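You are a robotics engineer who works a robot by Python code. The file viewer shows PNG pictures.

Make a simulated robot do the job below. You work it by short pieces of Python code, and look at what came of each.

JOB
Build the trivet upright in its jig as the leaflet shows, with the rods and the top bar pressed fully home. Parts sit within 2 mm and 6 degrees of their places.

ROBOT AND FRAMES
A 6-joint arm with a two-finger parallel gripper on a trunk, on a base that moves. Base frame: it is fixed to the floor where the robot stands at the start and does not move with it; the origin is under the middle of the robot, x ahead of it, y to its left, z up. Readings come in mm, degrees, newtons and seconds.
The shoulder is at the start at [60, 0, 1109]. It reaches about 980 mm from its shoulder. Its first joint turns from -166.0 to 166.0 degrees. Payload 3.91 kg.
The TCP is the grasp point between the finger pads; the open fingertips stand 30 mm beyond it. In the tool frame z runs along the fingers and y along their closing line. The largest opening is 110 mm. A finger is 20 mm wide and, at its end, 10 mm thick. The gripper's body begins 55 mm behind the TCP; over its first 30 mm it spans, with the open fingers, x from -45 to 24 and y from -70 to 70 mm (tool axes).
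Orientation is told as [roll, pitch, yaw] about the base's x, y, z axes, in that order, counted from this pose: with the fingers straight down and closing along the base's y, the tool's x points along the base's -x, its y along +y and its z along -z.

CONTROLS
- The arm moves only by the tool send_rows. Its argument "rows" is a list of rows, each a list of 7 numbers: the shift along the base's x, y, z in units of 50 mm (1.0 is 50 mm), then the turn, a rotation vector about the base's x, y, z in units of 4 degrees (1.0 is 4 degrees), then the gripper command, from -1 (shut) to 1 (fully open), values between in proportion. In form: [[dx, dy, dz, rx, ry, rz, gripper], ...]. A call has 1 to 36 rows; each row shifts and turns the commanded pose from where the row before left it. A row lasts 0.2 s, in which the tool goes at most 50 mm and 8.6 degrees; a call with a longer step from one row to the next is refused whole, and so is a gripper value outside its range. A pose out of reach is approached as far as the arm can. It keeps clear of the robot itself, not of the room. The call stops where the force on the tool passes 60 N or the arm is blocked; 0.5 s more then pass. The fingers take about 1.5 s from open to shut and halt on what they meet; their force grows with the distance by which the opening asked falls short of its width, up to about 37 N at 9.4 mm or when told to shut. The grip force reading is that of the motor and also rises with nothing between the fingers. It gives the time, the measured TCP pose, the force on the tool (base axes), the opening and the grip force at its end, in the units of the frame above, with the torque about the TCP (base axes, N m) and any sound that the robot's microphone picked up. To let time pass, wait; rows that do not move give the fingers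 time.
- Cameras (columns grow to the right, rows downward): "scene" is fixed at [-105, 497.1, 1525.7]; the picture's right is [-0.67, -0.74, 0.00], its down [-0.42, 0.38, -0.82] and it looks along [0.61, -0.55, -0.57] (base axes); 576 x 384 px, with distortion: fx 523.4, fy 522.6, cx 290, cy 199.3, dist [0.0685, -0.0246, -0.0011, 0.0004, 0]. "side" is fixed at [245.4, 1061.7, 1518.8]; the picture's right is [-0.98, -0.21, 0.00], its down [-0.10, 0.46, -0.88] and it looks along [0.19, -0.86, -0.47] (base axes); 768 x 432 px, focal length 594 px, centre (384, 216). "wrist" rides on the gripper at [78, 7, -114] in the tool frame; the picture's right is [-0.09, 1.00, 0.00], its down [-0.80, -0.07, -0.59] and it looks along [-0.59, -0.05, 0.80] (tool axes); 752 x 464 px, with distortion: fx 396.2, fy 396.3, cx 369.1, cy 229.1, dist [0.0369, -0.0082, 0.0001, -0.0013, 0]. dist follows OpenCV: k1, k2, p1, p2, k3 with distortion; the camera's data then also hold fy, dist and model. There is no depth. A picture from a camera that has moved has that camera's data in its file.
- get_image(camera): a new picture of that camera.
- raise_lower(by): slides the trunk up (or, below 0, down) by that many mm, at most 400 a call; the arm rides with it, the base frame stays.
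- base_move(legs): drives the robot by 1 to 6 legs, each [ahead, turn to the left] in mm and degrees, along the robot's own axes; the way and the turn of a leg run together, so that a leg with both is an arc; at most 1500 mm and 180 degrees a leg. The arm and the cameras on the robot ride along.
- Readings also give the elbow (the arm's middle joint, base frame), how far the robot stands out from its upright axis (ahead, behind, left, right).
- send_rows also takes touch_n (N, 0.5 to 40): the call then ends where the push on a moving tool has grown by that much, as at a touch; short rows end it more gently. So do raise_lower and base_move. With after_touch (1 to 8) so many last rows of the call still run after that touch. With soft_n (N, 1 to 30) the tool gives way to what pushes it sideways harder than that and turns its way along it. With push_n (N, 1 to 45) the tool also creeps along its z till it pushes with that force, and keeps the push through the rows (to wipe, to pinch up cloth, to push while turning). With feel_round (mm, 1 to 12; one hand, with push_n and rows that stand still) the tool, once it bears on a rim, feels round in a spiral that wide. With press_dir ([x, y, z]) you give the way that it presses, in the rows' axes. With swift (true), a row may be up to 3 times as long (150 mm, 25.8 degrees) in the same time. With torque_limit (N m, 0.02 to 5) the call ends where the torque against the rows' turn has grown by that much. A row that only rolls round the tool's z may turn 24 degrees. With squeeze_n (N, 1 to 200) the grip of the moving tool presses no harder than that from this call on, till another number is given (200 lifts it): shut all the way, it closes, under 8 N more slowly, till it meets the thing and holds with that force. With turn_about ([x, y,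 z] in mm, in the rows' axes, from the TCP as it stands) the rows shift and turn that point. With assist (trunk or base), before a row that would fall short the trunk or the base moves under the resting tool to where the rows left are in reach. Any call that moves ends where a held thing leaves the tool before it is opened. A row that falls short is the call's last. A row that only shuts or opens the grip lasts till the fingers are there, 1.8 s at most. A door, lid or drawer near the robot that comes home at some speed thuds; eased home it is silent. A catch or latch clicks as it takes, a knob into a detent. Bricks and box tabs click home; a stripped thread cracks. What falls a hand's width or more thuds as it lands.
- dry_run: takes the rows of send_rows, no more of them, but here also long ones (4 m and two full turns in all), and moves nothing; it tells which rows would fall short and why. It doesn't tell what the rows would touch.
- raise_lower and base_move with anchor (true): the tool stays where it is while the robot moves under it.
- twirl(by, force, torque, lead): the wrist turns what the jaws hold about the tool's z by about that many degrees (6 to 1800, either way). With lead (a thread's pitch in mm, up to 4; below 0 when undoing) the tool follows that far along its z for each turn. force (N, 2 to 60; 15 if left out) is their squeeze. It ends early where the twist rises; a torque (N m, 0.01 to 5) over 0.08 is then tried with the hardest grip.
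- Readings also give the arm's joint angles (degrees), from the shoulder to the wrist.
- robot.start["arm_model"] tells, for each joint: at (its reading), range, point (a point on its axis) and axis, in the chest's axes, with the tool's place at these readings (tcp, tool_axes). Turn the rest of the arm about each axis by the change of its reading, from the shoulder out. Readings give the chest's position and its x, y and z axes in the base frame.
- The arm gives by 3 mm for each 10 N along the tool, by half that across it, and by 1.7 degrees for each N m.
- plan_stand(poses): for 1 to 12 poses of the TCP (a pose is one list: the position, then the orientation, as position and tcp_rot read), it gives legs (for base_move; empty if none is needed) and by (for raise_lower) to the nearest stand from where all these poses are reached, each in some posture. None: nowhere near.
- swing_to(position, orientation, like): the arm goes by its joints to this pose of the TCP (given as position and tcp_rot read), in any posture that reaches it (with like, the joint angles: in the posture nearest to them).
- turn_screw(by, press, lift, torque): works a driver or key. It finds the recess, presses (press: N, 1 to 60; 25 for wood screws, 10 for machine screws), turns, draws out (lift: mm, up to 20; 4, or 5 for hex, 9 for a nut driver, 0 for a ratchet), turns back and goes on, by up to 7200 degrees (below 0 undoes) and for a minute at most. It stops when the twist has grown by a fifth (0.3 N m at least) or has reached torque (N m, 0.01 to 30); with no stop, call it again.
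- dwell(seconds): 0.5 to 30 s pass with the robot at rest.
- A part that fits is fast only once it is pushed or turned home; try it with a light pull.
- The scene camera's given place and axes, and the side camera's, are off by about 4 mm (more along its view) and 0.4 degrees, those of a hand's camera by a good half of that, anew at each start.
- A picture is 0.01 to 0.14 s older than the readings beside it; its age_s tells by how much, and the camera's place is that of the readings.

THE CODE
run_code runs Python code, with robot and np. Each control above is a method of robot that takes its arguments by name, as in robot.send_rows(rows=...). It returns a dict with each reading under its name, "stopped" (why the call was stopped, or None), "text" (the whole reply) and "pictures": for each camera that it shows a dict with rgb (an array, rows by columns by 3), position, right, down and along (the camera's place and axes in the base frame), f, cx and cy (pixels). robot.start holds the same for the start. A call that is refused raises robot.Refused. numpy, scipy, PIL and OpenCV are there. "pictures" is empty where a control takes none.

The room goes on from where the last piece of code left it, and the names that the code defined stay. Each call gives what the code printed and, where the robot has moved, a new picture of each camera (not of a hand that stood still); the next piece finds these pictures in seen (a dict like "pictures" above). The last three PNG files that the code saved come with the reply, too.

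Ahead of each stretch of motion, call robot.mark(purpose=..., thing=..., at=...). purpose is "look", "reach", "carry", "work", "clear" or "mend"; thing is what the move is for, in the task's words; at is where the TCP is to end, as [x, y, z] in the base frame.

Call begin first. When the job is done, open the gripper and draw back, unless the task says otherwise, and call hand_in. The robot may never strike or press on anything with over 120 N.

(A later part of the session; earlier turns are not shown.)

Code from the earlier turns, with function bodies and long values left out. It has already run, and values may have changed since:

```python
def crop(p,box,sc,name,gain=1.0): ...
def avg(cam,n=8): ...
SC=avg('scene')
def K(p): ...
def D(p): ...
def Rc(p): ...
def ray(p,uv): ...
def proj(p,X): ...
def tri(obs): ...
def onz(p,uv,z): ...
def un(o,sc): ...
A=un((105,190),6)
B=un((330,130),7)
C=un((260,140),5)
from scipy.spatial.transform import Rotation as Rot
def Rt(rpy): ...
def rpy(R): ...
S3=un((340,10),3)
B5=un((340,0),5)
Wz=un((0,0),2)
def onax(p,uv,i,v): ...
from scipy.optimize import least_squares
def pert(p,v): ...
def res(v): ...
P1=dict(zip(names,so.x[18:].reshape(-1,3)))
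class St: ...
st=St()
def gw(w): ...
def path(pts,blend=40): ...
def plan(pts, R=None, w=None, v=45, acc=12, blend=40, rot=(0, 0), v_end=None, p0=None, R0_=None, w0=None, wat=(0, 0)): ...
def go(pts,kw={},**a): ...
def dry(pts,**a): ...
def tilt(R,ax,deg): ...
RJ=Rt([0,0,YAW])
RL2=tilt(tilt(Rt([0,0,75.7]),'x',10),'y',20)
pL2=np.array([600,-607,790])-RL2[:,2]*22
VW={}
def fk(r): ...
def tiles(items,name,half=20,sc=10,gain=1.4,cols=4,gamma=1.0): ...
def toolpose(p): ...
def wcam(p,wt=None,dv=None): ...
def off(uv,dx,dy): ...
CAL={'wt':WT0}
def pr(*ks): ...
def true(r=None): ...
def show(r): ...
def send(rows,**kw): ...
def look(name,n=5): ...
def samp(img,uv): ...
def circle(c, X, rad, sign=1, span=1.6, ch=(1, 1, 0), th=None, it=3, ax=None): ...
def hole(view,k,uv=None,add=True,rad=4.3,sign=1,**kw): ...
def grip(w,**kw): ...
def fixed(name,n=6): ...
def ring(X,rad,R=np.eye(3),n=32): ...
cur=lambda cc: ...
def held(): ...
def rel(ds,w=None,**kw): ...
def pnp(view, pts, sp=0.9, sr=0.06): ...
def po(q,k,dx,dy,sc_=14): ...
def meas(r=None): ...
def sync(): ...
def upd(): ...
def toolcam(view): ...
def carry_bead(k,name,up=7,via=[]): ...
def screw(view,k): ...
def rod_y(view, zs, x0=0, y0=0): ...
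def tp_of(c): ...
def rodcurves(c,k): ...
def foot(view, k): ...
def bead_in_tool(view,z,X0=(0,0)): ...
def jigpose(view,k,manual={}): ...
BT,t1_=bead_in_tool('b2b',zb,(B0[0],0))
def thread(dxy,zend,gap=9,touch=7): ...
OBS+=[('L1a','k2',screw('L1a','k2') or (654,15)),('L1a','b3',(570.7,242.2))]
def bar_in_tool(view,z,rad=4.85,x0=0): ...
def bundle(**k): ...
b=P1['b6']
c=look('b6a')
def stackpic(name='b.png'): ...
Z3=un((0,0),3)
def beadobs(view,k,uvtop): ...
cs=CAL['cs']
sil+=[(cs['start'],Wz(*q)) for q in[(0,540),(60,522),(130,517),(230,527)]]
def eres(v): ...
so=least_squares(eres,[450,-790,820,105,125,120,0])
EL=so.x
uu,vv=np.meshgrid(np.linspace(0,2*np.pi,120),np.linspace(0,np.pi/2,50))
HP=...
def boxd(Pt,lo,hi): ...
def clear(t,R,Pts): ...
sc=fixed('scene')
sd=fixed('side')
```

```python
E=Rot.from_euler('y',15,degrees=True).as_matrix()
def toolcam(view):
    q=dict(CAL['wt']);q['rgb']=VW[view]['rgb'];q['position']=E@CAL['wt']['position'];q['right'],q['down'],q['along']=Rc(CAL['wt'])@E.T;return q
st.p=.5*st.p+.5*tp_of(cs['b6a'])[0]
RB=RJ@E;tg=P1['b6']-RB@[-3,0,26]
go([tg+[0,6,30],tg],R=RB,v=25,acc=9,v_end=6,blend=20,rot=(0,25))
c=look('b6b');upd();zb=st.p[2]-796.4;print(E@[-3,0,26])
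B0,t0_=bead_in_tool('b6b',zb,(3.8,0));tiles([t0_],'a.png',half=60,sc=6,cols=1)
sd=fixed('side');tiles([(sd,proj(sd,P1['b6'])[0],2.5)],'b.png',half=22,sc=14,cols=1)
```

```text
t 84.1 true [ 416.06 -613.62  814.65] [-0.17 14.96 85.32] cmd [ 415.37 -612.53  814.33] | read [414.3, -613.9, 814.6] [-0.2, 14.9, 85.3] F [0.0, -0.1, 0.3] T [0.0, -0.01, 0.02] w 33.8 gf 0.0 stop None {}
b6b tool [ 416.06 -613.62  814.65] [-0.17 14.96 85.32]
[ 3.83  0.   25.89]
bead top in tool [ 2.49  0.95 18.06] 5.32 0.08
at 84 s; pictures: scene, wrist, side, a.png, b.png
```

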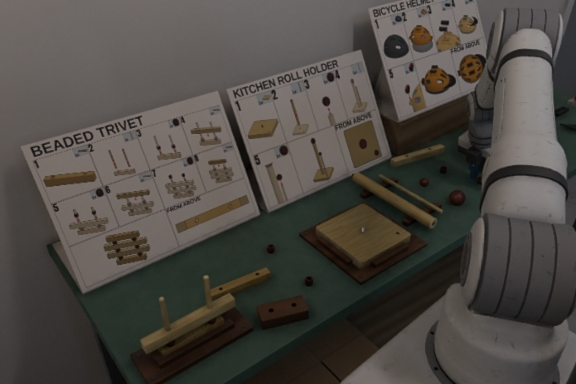

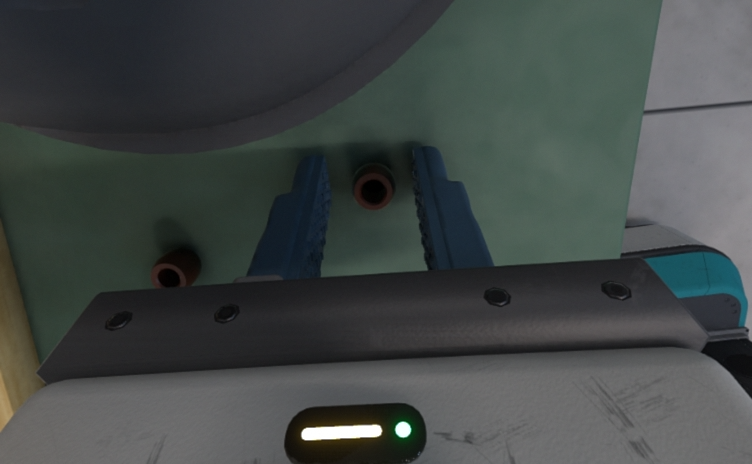

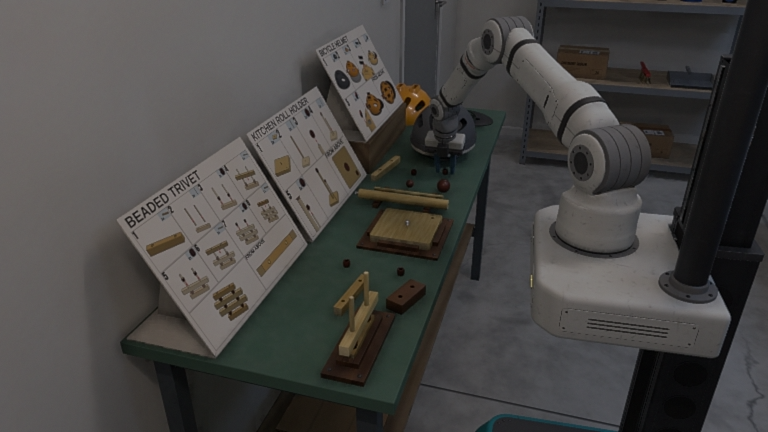

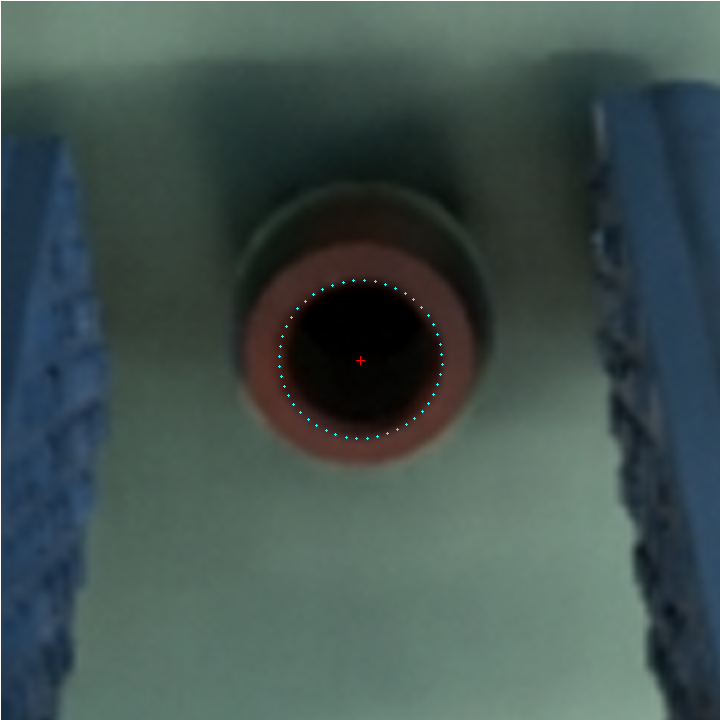

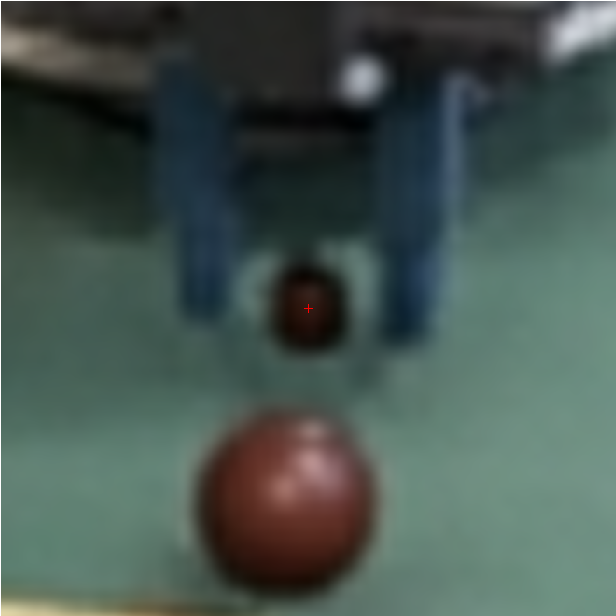

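```python
def carry_bead(k,name,up=7,dy=0):
    tg=P1[k]+[0,0,up]-RJ@(BT+[0,0,16]);assert 955<tg[2]<968 and abs(BT[0])<8 and abs(BT[1])<1
    robot.mark(purpose='carry',thing=name,at=[float(tg[0]),float(tg[1]),float(SEAT+BT[2]+16)])
    go([[st.p[0],st.p[1]+dy,tg[2]+12],tg+[0,0,24],tg],R=RJ@E,v=47,acc=12,v_end=6,blend=[80,21])
def jigpose(view,k,manual={}):
    pts=[]
    for sname in(('s1','s2') if k=='T1' else ('s3','s4')):
        u0=proj(wcam(VW[view]),P1[sname])[0]
        uv=manual.get(sname) or (screw(view,sname) if (0<u0[0]<752 and 8<u0[1]<262) else None)
        if uv:pts.append((P1[sname],uv,.3));print(sname,np.round(uv,1))
    if not pts: c=wcam(VW[view]);t,R=tp_of(c)
    else: c,t,R=pnp(view,pts)
    print('rod top in level tool frame',E@R.T@(P1[k]-t))
    tiles([(c,(376,160),1.8,rodcurves(c,k)+[proj(c,ring(P1[q],3.5,n=12)) for q in('s1','s2','s3','s4')])],'a.png',half=75,sc=8,cols=1)
    return c,t,R
r=grip(12.5)
c=look('b6c');BT,t1_=bead_in_tool('b6c',zb,(B0[0],0));SEAT=848.3
if r['grip_width']>14:
    carry_bead('T1','third bead',up=8,dy=40)
    look('b6d');bead_in_tool('b6d',zb,BT);c,t,R=jigpose('b6d','T1')
```

```text
t 84.9 true [ 416.22 -612.32  815.32] [-0.02 14.97 85.35] cmd [ 415.36 -612.72  814.46] | read [415.2, -613.7, 815.4] [-0.2, 14.9, 85.3] F [-1.4, 0.3, -0.3] T [0.03, 0.0, 0.0] w 16.8 gf 15.8 stop None {'mean force': [-0.3, -0.09, -0.59]}
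b6c tool [ 416.22 -612.32  815.32] [-0.02 14.97 85.35]
bead top in tool [ 1.78  0.35 18.06] 6.23 0.29
t 90.7 true [475.63 257.97 965.68] [-0.05 15.03 85.41] cmd [477.07 257.58 962.69] | read [475.3, 258.4, 964.8] [-0.2, 15.0, 85.3] F [0.2, 0.2, -0.4] T [0.01, -0.02, 0.01] w 16.8 gf 15.0 stop None {}
b6d tool [475.63 257.97 965.68] [-0.05 15.03 85.41]
bead top in tool [ 0.42 -0.03 18.06] 5.06 0.37
rod top in level tool frame [ 2.14 -1.08 45.06]
at 91 s; pictures: scene, wrist, side, a.png
```

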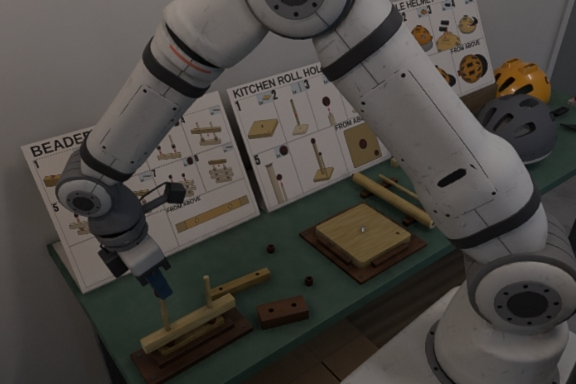

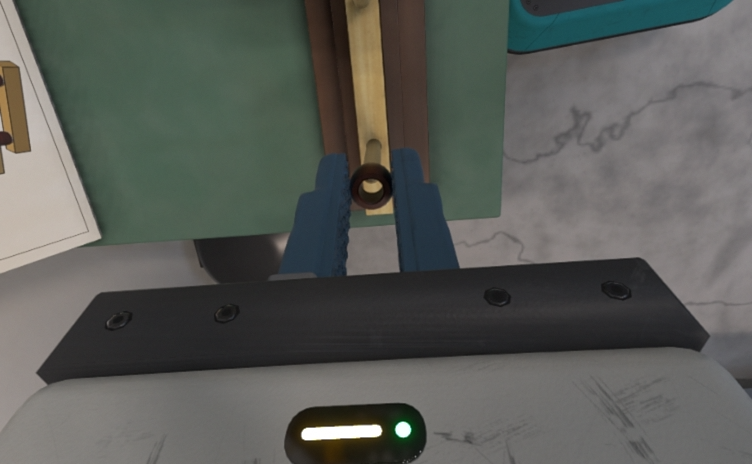

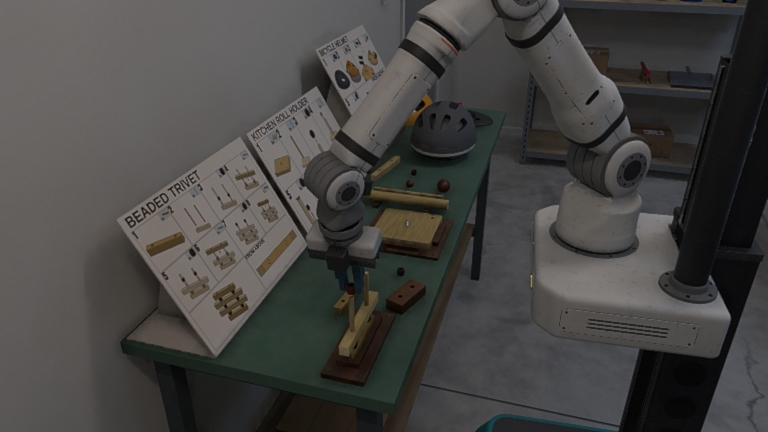

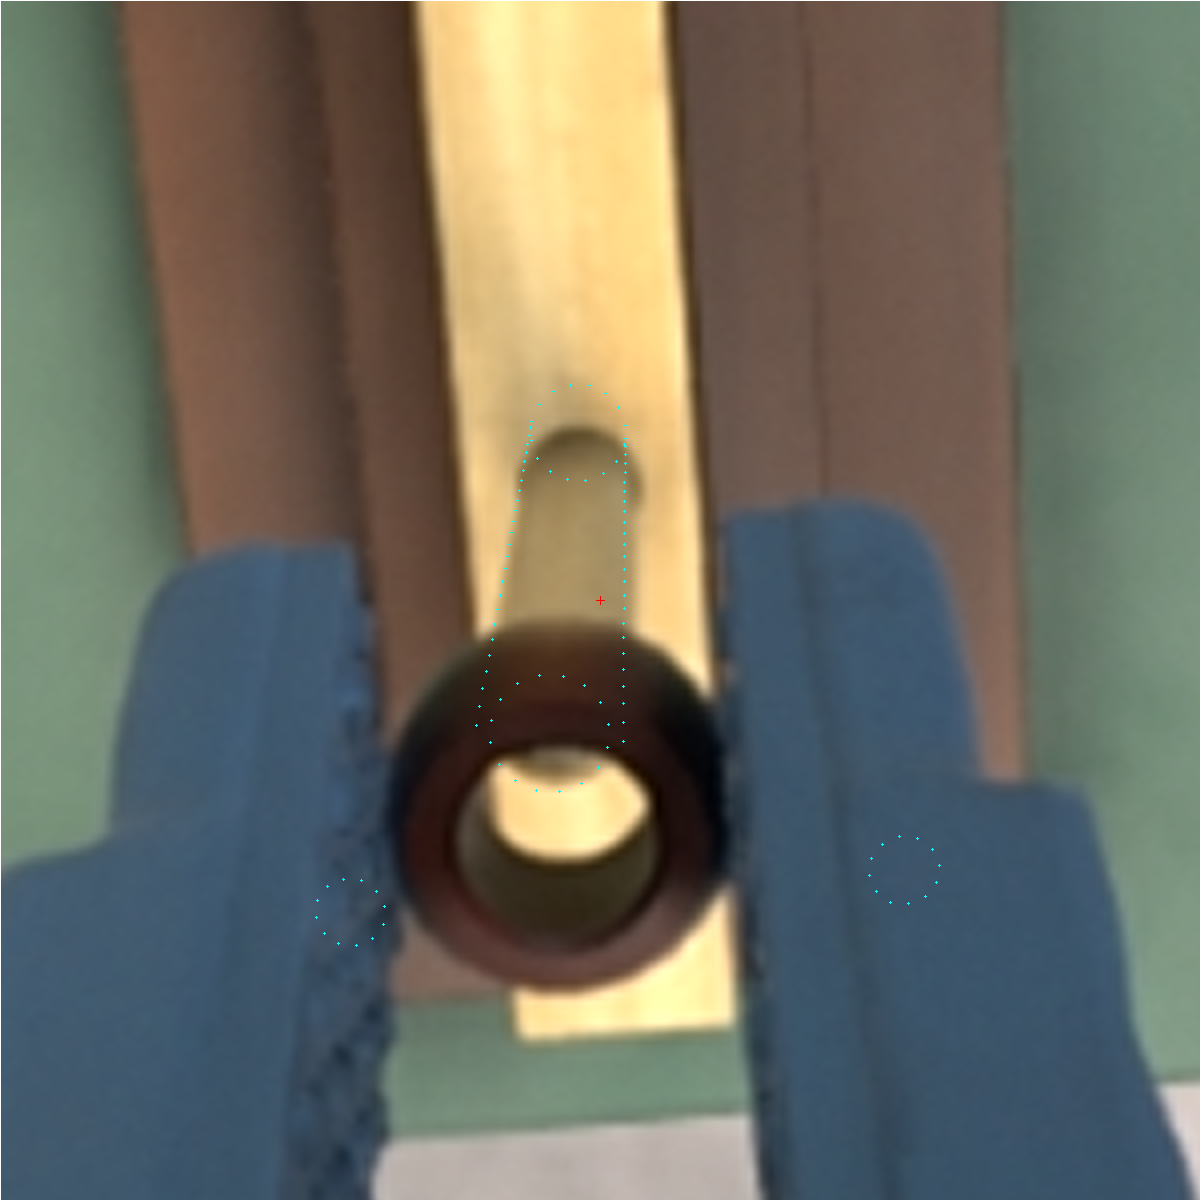

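```python
def beadfit(view,zb,x0):
    q=toolcam(view)
    Xb,rb,eb,cb=circle(q,[x0,0,zb+15.2],4.75,-1,span=1.5,ch=(1,1,0),th=np.linspace(115,245,25))
    print('bore bottom',Xb,rb,eb);return Xb,rb
q=toolcam('b6d');beadfit('b6d',zb,2.3)
Zt=lambda u,v:(376-75+u/8,160-75+v/8)
print('bore far',onz(q,Zt(565,861),zb+15.2),'top far',onz(q,Zt(562,992),zb),'bore near top',onz(q,Zt(555,746),zb+.8),'rod far',onz(q,Zt(560,785),44.5))
tiles([(toolcam(v),(371,184),3,[proj(q,ring(np.array([2.45,y0,zb]),5.5)),proj(q,ring(np.array([2.45,y0,zb]),7.45)),proj(q,ring(np.array([2.45,y0,zb+15.2]),4.75))]) for v,y0 in(('b6b',.95),('b6c',0),('b6d',0))],'b.png',half=30,sc=9,cols=3)
```

```text
bore bottom [ 2.89  0.08 33.26] 4.689886164603605 0.04903382577835913
bore far [-2.04 -0.29 33.26] top far [-4.39 -0.33 18.06] bore near top [ 7.89  0.34 18.86] rod far [-0.78 -0.69 44.5 ]
at 91 s; pictures: b.png
```

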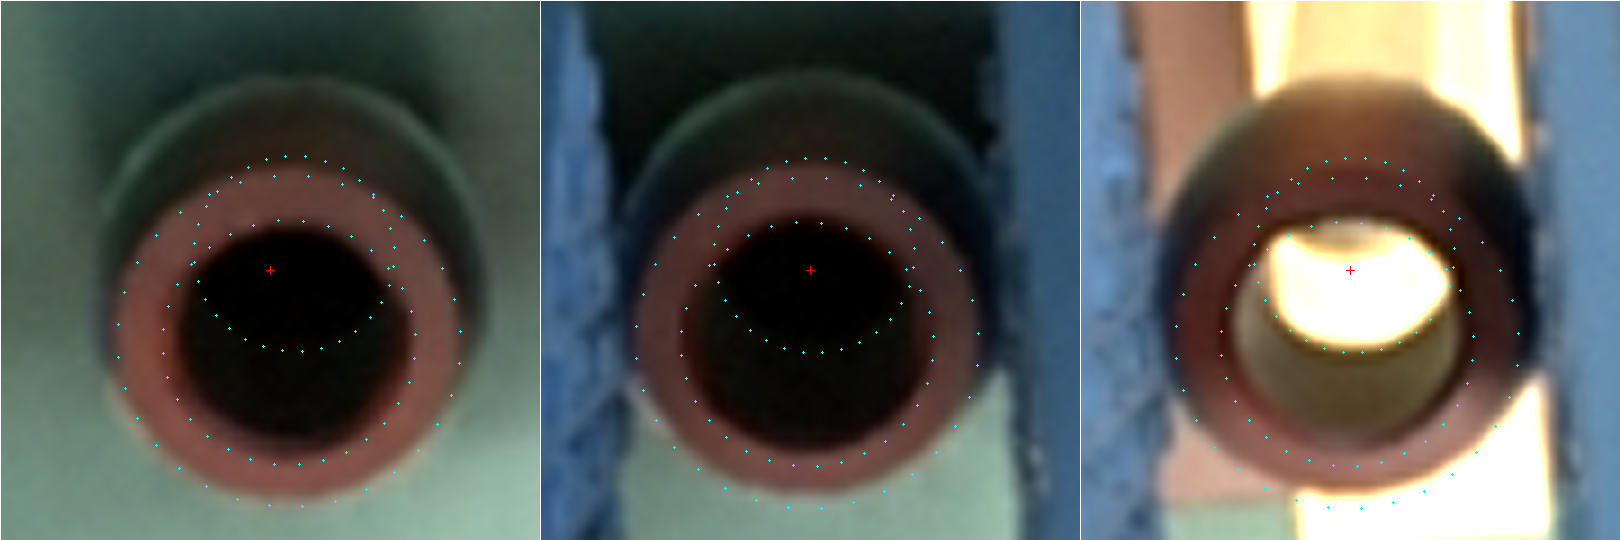

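```python
st.p[2]=964.6
r=thread((0.5,0),883,gap=10)
c=look('b6e');crop(c,(300,100,440,290),5,'a.png',2)
```

```text
t 94.8 true [477.06 257.4  883.29] [-0.05 15.14 85.37] cmd [477.57 257.58 883.  ] | read [475.6, 257.7, 882.0] [-0.2, 15.0, 85.3] F [-0.9, 0.1, 0.3] T [-0.03, 0.02, -0.03] w 16.8 gf 15.2 stop None {}
b6e tool [477.06 257.4  883.29] [-0.05 15.14 85.37]
at 95 s; pictures: scene, wrist, side, a.png
```

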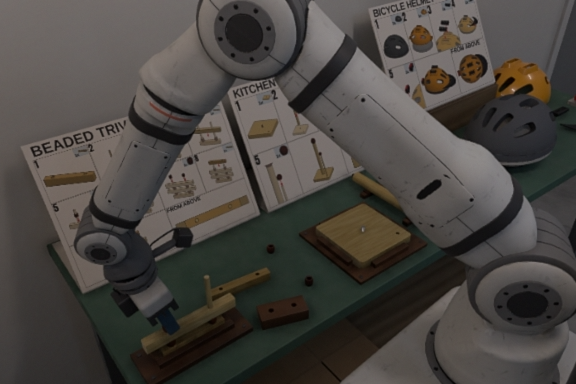

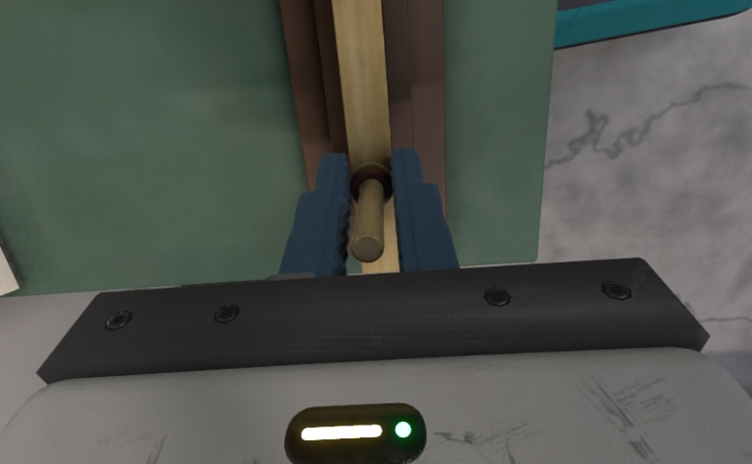

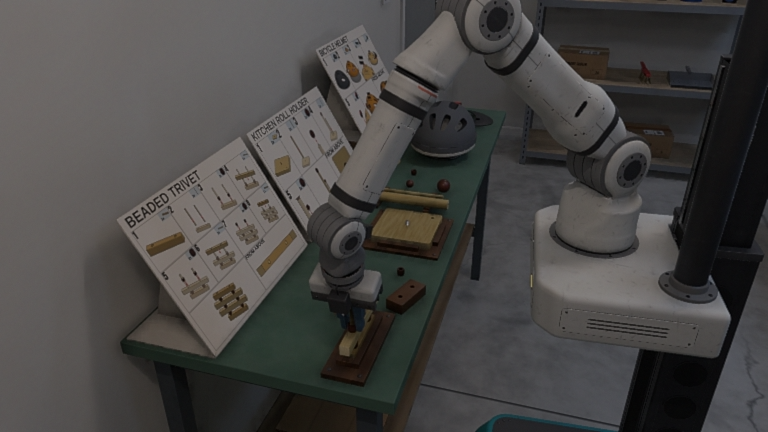

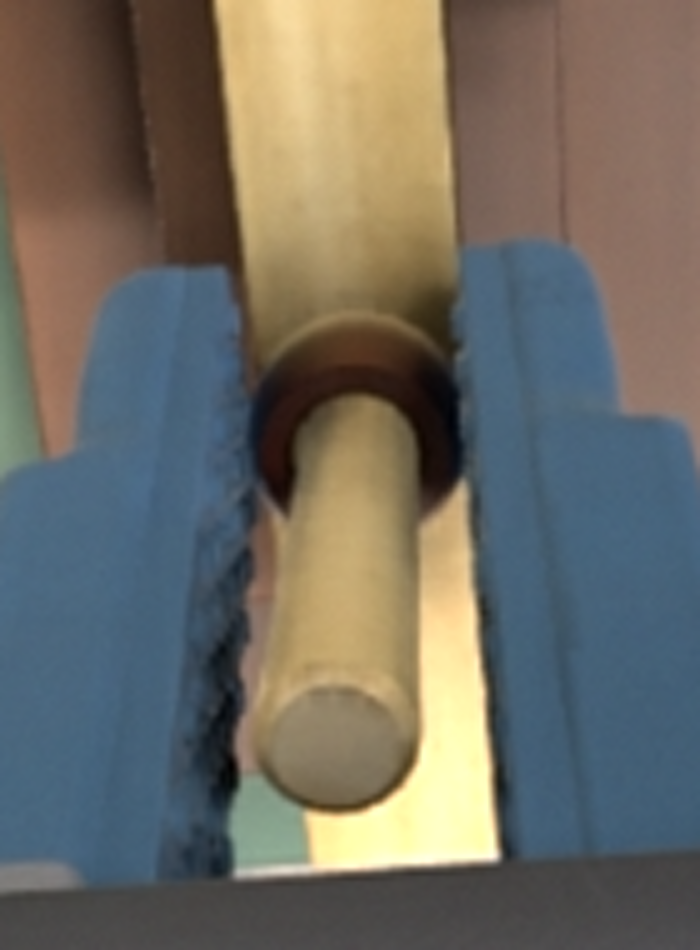

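```python
robot.mark(purpose='clear',thing='third bead',at=[477,257,965])
grip(34);upd()
tg=P1['b5']-RB@[-3,0,26]+[0,.7,0];robot.mark(purpose='reach',thing='fourth bead',at=[float(x) for x in tg])
go([[st.p[0],st.p[1],990],[tg[0],tg[1]+35,950],tg+[0,3,25],tg],v=48,acc=12,v_end=8,blend=[28,70,12])
c=look('b5a');upd();zb=st.p[2]-796.4
B0,t0_=bead_in_tool('b5a',zb,(3.8,0));crop(c,(0,0,460,290),3,'a.png',1.8)
sc,sd=stackpic()
```

```text
t 95.6 true [477.2  257.56 883.02] [-0.07 15.11 85.37] cmd [477.57 257.58 883.  ] | read [475.7, 257.8, 881.9] [-0.2, 15.0, 85.3] F [0.1, -0.1, 0.2] T [-0.03, -0.04, -0.06] w 34.0 gf 0.0 stop None {'mean force': [-0.27, -0.4, 0.08]}
t 101.4 true [ 507.25 -587.39  814.37] [-0.07 15.17 85.27] cmd [ 508.43 -587.52  814.3 ] | read [504.5, -588.3, 813.6] [-0.2, 15.0, 85.3] F [-0.7, 0.3, -1.0] T [0.04, 0.01, 0.01] w 34.0 gf 0.1 stop None {}
b5a tool [ 507.25 -587.39  814.37] [-0.07 15.17 85.27]
bead top in tool [ 3.12 -2.09 17.89] 5.34 0.11
at 101 s; pictures: scene, wrist, side, a.png, b.png
```

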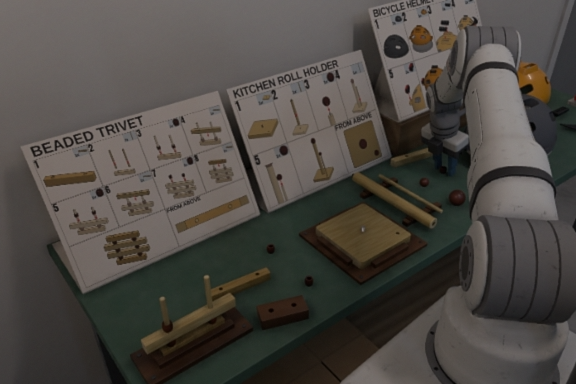

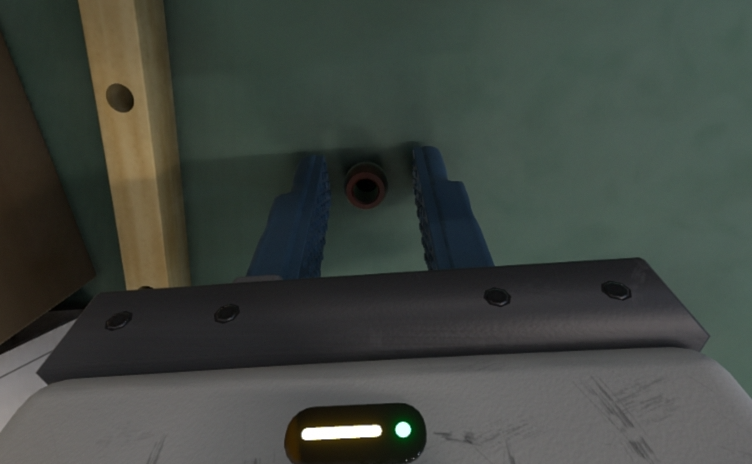

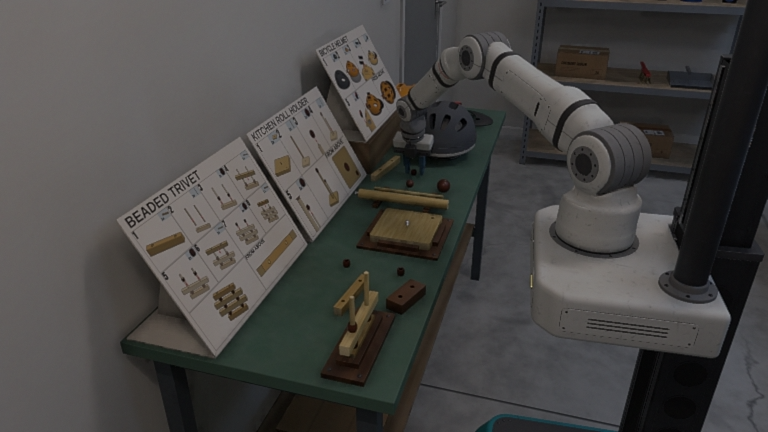

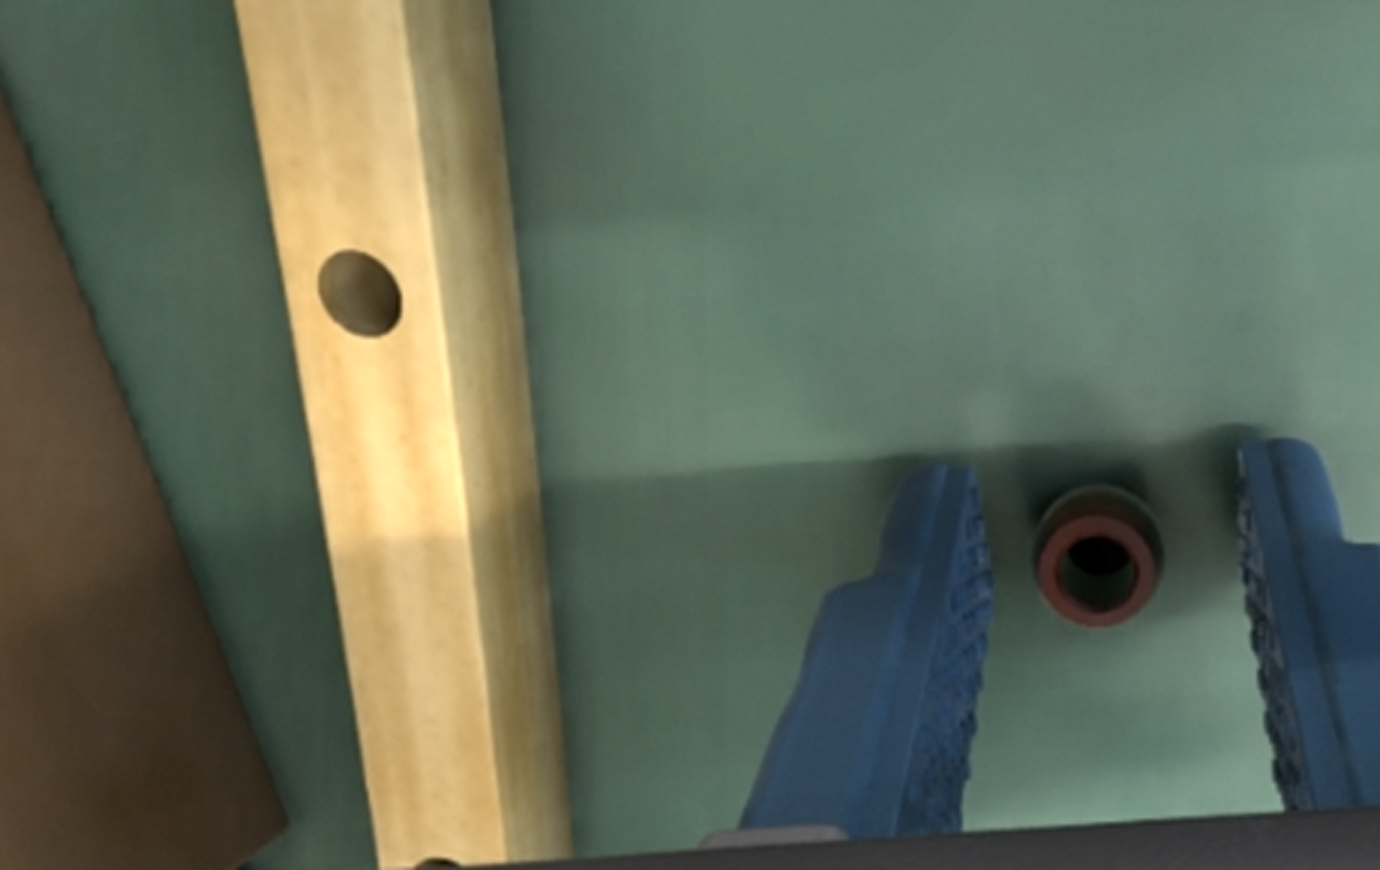

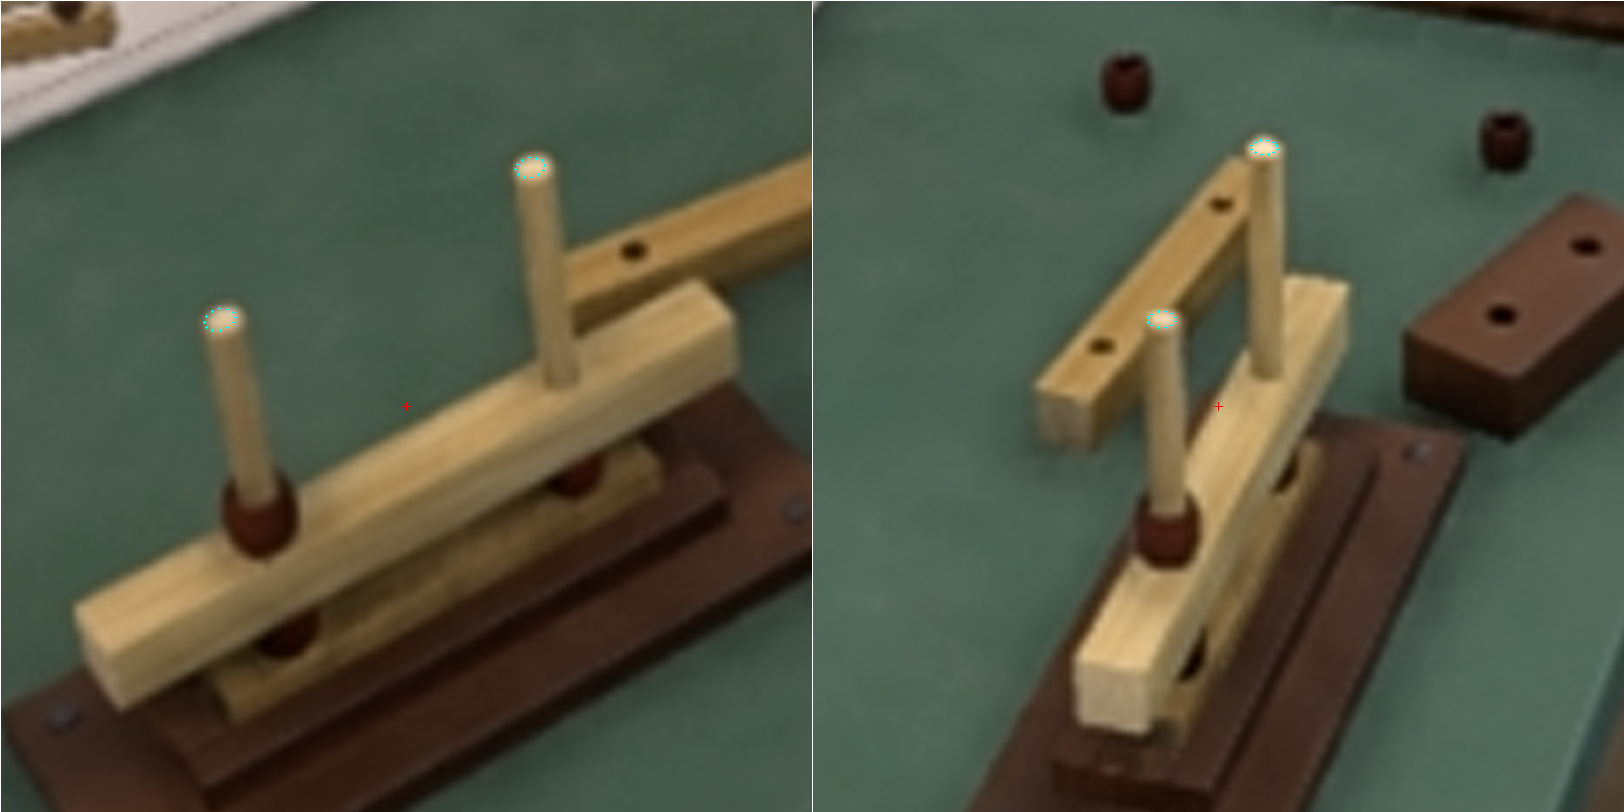

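```python
r=send([[1.6/50,0,0,0,0,0,gw(27)],[0,0,0,0,0,0,gw(12.5)]])
c=look('b5b');BT=np.array([B0[0]+.2,0,zb])
P1['T1']=P1['T1']+[-.5,-.8,0];P1['T2']=P1['T2']+[-.2,-.8,0]
if r['grip_width']>14:
    carry_bead('T2','fourth bead',up=7,dy=30)
    look('b5c');beadfit('b5c',zb,BT[0]);c,t,R=jigpose('b5c','T2')
```

```text
t 102.3 true [ 508.29 -587.32  813.7 ] [ 0.   15.12 85.45] cmd [ 509.46 -587.47  814.29] | read [506.6, -589.0, 813.5] [-0.2, 15.0, 85.3] F [0.0, 0.2, 0.2] T [0.0, -0.01, -0.02] w 16.2 gf 12.2 stop None {}
b5b tool [ 508.29 -587.32  813.7 ] [ 0.   15.12 85.45]
t 107.7 true [470.13 178.42 961.83] [-0.06 15.09 85.43] cmd [470.12 178.54 961.53] | read [470.1, 178.1, 961.6] [-0.2, 15.0, 85.3] F [-0.4, 0.2, -0.5] T [0.0, -0.03, 0.01] w 16.2 gf 12.6 stop None {}
b5c tool [470.13 178.42 961.83] [-0.06 15.09 85.43]
bore bottom [ 3.41  0.08 33.09] 4.480457482894402 0.03652636231923356
s3 [330.7  69. ]
s4 [410.9  61.4]
pnp [ 0.61  0.35 -0.68  0.01 -0.01  0.  ] cost 1.52 tool [470.74 178.77 961.15] [-0.07 15.08 85.43]
rod top in level tool frame [ 3.64  0.65 40.52]
at 108 s; pictures: scene, wrist, side, a.png
```

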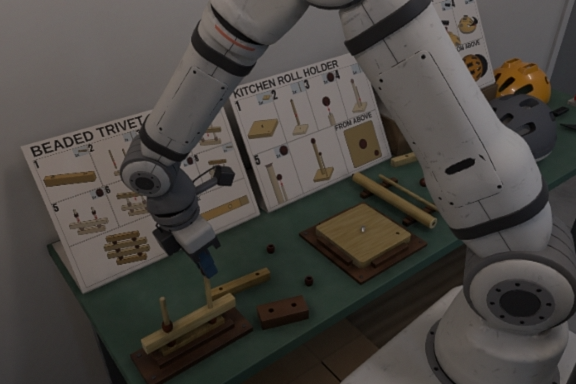

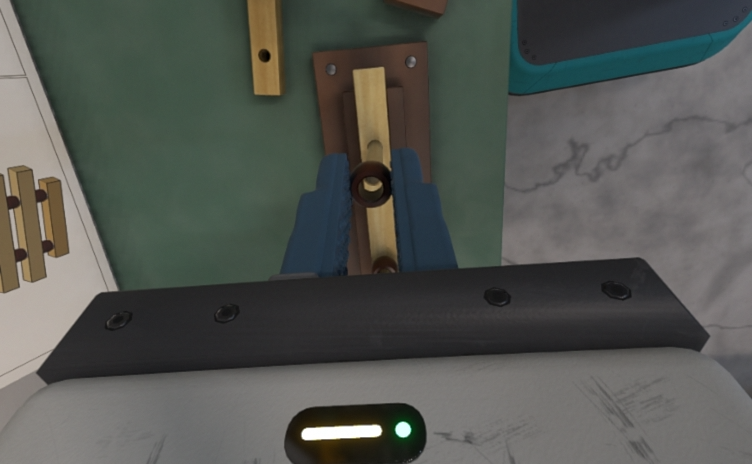

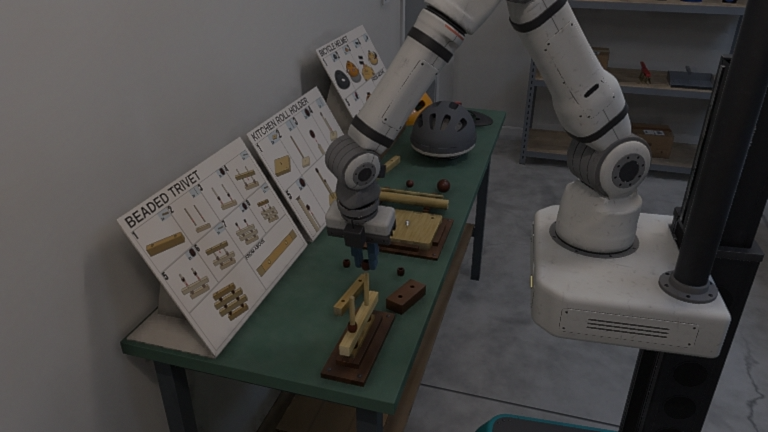

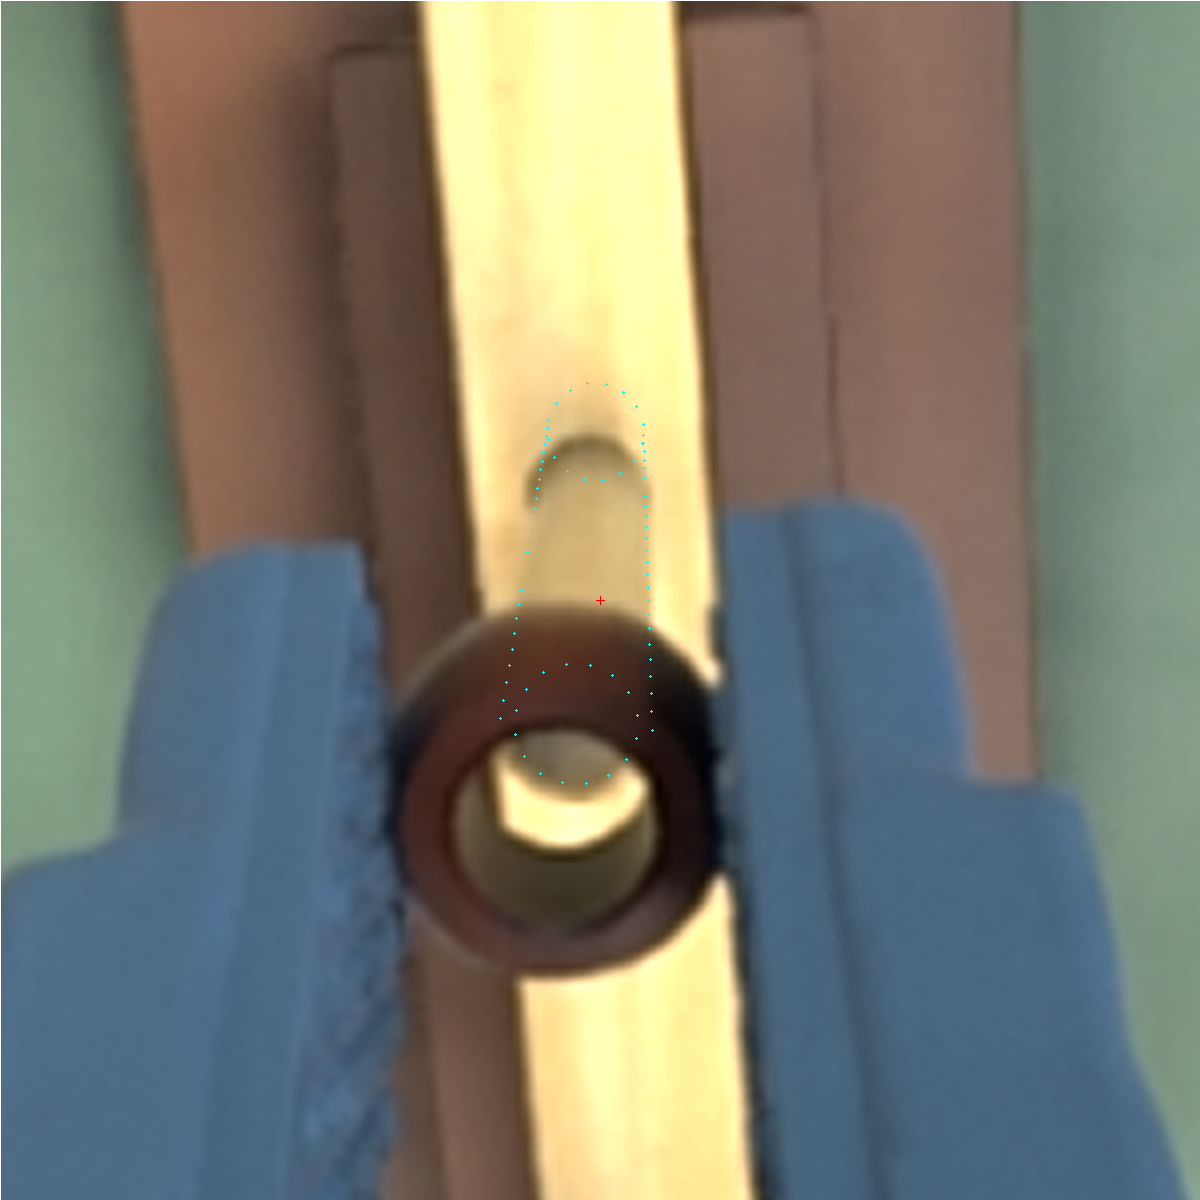

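```python
r=thread((-0.4,0.5),882.6,gap=6.5,touch=6)
c=look('b5d');crop(c,(300,100,440,290),5,'a.png',2)
cs=CAL['cs'];hole('b5a','L2b',uv=Z3(360,293),rad=4.85,add=False)
print('box foot',onz(wcam(VW['b5a']),Z3(290,822),780.4),onz(wcam(VW['b5a']),Z3(0,80),780.4),onz(cs['b6a'],Z3(143,721),780.4),onz(cs['b6a'],Z3(0,530),780.4),'leaflet corner',onz(cs['b6a'],Z3(158,780),781))
print('box top near',tri([(cs['SC'],B5(298,612)),(cs['SD'],S3(80,397))]),'far',tri([(cs['SC'],B5(783,418)),(cs['SD'],S3(195,279))]),'leaf top',tri([(cs['SC'],B5(141,42)),(cs['SD'],(316.5,50))]))
print('leaf2',tri([(cs['SC'],A(975,137)),(cs['SD'],C(262,510))]),tri([(cs['SC'],B(432,187)),(cs['SD'],C(536,170))]),tri([(cs['SC'],B5(105,250)),(cs['SD'],(316.5,86.5))]))
```

```text
t 112.1 true [469.85 180.34 881.87] [-0.2  15.06 85.26] cmd [469.72 179.04 882.6 ] | read [470.2, 178.0, 880.8] [-0.2, 15.0, 85.3] F [-0.9, 0.8, 3.1] T [-0.01, 0.02, -0.03] w 16.2 gf 12.2 stop None {}
b5d tool [469.85 180.34 881.87] [-0.2  15.06 85.26]
b5a L2b [ 587.73 -638.58  800.38] r 4.81 e 0.03
box foot [ 642.16 -566.64  780.4 ] [ 633.97 -670.19  780.4 ] [ 642.73 -566.75  780.4 ] [ 639.36 -614.73  780.4 ] leaflet corner [ 649.58 -550.97  781.  ]
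box top near (array([ 651.24, -573.18,  881.02]), [0.34, 0.34]) far (array([ 609.43, -984.35,  882.83]), [1.26, 1.26]) leaf top (array([ 795.18, -577.06, 1147.28]), [1.25, 1.25])
leaf2 (array([ 682.07, -130.37,  783.31]), [0.07, 0.07]) (array([ 644.32, -547.02,  788.53]), [0.34, 0.34]) (array([ 795.54, -561.83, 1044.81]), [0.25, 0.25])
at 112 s; pictures: scene, wrist, side, a.png
```

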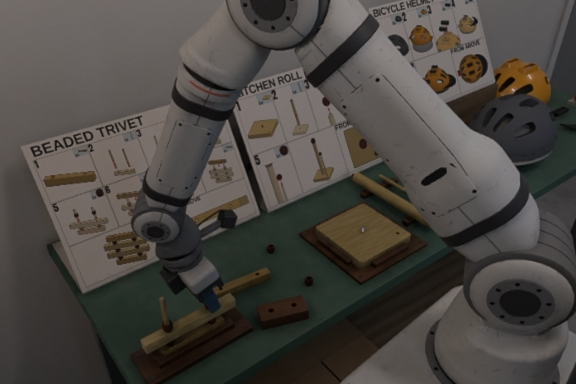

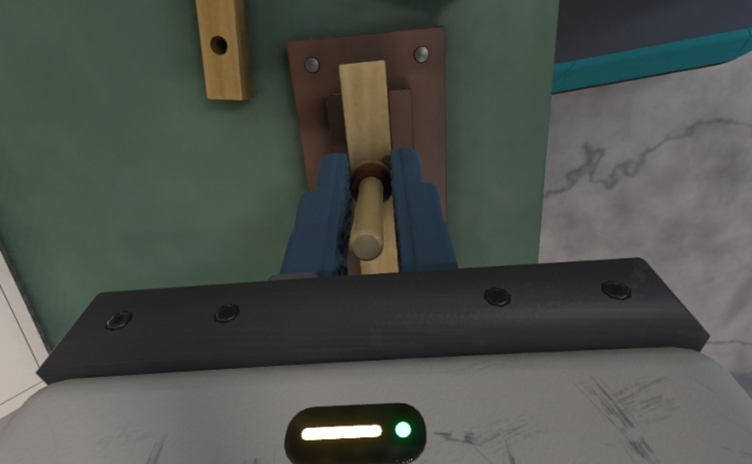

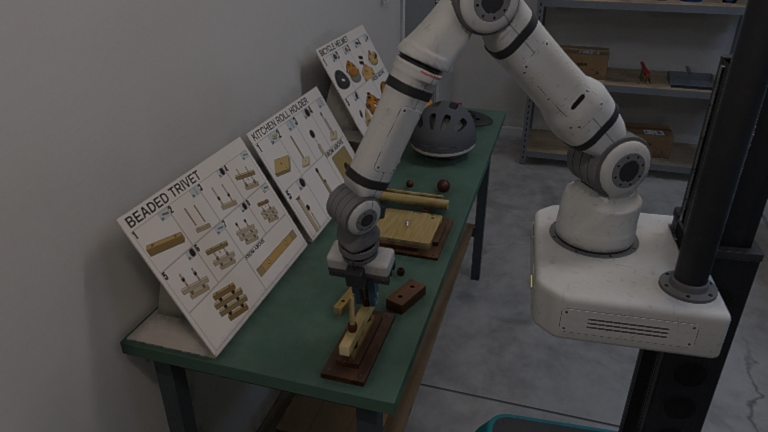

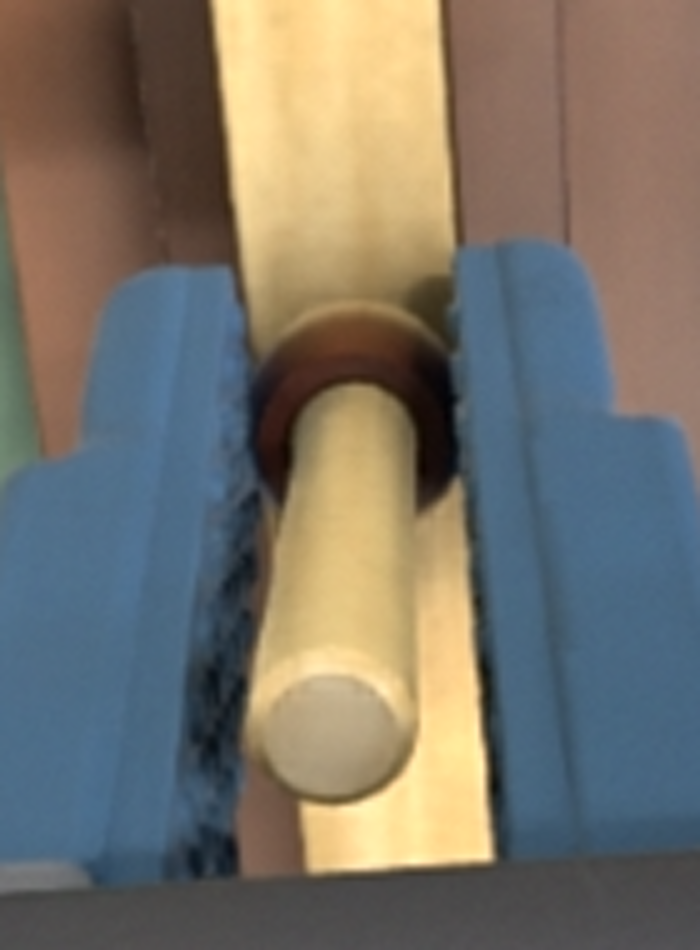

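```python
ey=np.array([.079,.997,0]);ex=np.array([.997,-.079,0]);ez=np.array([0,0,1.]);o=np.array([642.4,-566.7,780.4]);up=ex*np.sin(np.radians(28.5))+ez*np.cos(np.radians(28.5))
def sheet(o,a,la,b,lb,h=3): return np.array([o+a*i+b*j for i in np.r_[np.arange(0,la,h),la] for j in np.r_[np.arange(0,lb,h),lb]])
OB=np.vstack([sheet(o,-ey,200,ez,101.5),sheet(o,ex,60,ez,101.5),sheet(o+ez*101.5,ex,40,-ey,200),sheet(o+ez*101.5+ex*5,-ey,200,up,300,5),sheet(np.array([643,-548,784.]),ey,300,up,300,5)])
mL=(P1['L2a']+P1['L2b'])/2;dL=P1['L2a']-P1['L2b'];yawL=np.degrees(np.arctan2(dL[1],dL[0]));dL/=np.linalg.norm(dL);print(yawL,mL)
def L2pose(s_,pitch,roll,w=32,cl=2.5):
    R_=tilt(tilt(Rt([0,0,yawL]),'x',roll),'y',pitch)
    t_=mL+dL*s_-[0,0,7]-R_@[0,0,23]
    low=min((t_+R_@[x,y,30])[2] for x in(-10,10) for y in(-w/2-8,w/2+8))
    t_=t_-R_[:,2]/R_[2,2]*(low-780.4-cl);return t_,R_
for s_ in(0,15,25,35):
  for pitch in(15,25):
    for roll in(0,5,10):
        t_,R_=L2pose(s_,pitch,roll);print(s_,pitch,roll,'tip z',round((t_+R_[:,2]*30)[2],1),{n:float(v) for n,v in clear(t_,R_,OB).items()})
print('thin rod end',tri([(cs['SC'],B(347,320)),(cs['SD'],C(574,241))]),'post end',tri([(cs['SC'],B(180,325)),(cs['SD'],C(494,266))]))
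```

```text
75.68011319258338 [ 597.48 -600.65  800.37]
0 15 0 tip z 785.5 {'cam': 65.7, 'rail': 0.0, 'white': 0.0, 'rear': 15.1, 'finger': 13.2, 'finger2': 2.3}
0 15 5 tip z 787.6 {'cam': 78.6, 'rail': 0.0, 'white': 0.0, 'rear': 21.8, 'finger': 13.6, 'finger2': 6.2}
0 15 10 tip z 789.6 {'cam': 89.8, 'rail': 0.0, 'white': 4.3, 'rear': 28.8, 'finger': 13.4, 'finger2': 7.8}
0 25 0 tip z 787.1 {'cam': 64.3, 'rail': 0.0, 'white': 0.0, 'rear': 18.8, 'finger': 12.8, 'finger2': 0.4}
0 25 5 tip z 789.2 {'cam': 77.6, 'rail': 0.0, 'white': 0.0, 'rear': 24.4, 'finger': 13.7, 'finger2': 5.6}
0 25 10 tip z 791.2 {'cam': 90.4, 'rail': 0.0, 'white': 4.1, 'rear': 30.5, 'finger': 13.5, 'finger2': 7.2}
15 15 0 tip z 785.5 {'cam': 63.4, 'rail': 0.0, 'white': 0.0, 'rear': 20.2, 'finger': 10.7, 'finger2': 0.1}
15 15 5 tip z 787.6 {'cam': 76.4, 'rail': 0.0, 'white': 0.0, 'rear': 25.9, 'finger': 11.1, 'finger2': 3.7}
15 15 10 tip z 789.6 {'cam': 87.9, 'rail': 0.0, 'white': 6.6, 'rear': 32.3, 'finger': 10.8, 'finger2': 5.3}
15 25 0 tip z 787.1 {'cam': 62.1, 'rail': 0.0, 'white': 0.0, 'rear': 30.2, 'finger': 10.2, 'finger2': 0.1}
15 25 5 tip z 789.2 {'cam': 75.4, 'rail': 0.0, 'white': 0.0, 'rear': 34.3, 'finger': 11.1, 'finger2': 3.0}
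15 25 10 tip z 791.2 {'cam': 88.2, 'rail': 0.0, 'white': 7.9, 'rear': 39.3, 'finger': 11.0, 'finger2': 4.6}
25 15 0 tip z 785.5 {'cam': 61.9, 'rail': 0.0, 'white': 0.0, 'rear': 27.9, 'finger': 8.9, 'finger2': 0.1}
25 15 5 tip z 787.6 {'cam': 74.9, 'rail': 0.0, 'white': 0.0, 'rear': 32.4, 'finger': 9.3, 'finger2': 2.0}
25 15 10 tip z 789.6 {'cam': 86.7, 'rail': 0.0, 'white': 8.1, 'rear': 37.9, 'finger': 9.1, 'finger2': 3.7}
25 25 0 tip z 787.1 {'cam': 60.6, 'rail': 0.0, 'white': 0.0, 'rear': 35.2, 'finger': 8.5, 'finger2': 0.1}
25 25 5 tip z 789.2 {'cam': 73.9, 'rail': 0.0, 'white': 0.4, 'rear': 41.3, 'finger': 9.4, 'finger2': 1.4}
25 25 10 tip z 791.2 {'cam': 86.7, 'rail': 0.0, 'white': 10.4, 'rear': 47.0, 'finger': 9.2, 'finger2': 3.1}
35 15 0 tip z 785.5 {'cam': 60.4, 'rail': 0.0, 'white': 0.0, 'rear': 36.7, 'finger': 8.1, 'finger2': 0.1}
35 15 5 tip z 787.6 {'cam': 73.4, 'rail': 0.0, 'white': 0.0, 'rear': 40.4, 'finger': 7.6, 'finger2': 1.5}
35 15 10 tip z 789.6 {'cam': 85.4, 'rail': 0.0, 'white': 9.6, 'rear': 45.0, 'finger': 7.5, 'finger2': 3.6}
35 25 0 tip z 787.1 {'cam': 59.1, 'rail': 0.0, 'white': 8.3, 'rear': 33.7, 'finger': 8.1, 'finger2': 0.1}
35 25 5 tip z 789.2 {'cam': 72.4, 'rail': 2.0, 'white': 8.8, 'rear': 39.8, 'finger': 7.7, 'finger2': 1.7}
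35 25 10 tip z 791.2 {'cam': 85.2, 'rail': 3.8, 'white': 14.5, 'rear': 46.0, 'finger': 7.5, 'finger2': 3.7}
thin rod end (array([ 595.16, -436.03,  797.09]), [0.04, 0.04]) post end (array([ 627.99, -380.51,  803.79]), [0.2, 0.2])
at 112 s; pictures: none, as the robot has not moved
```

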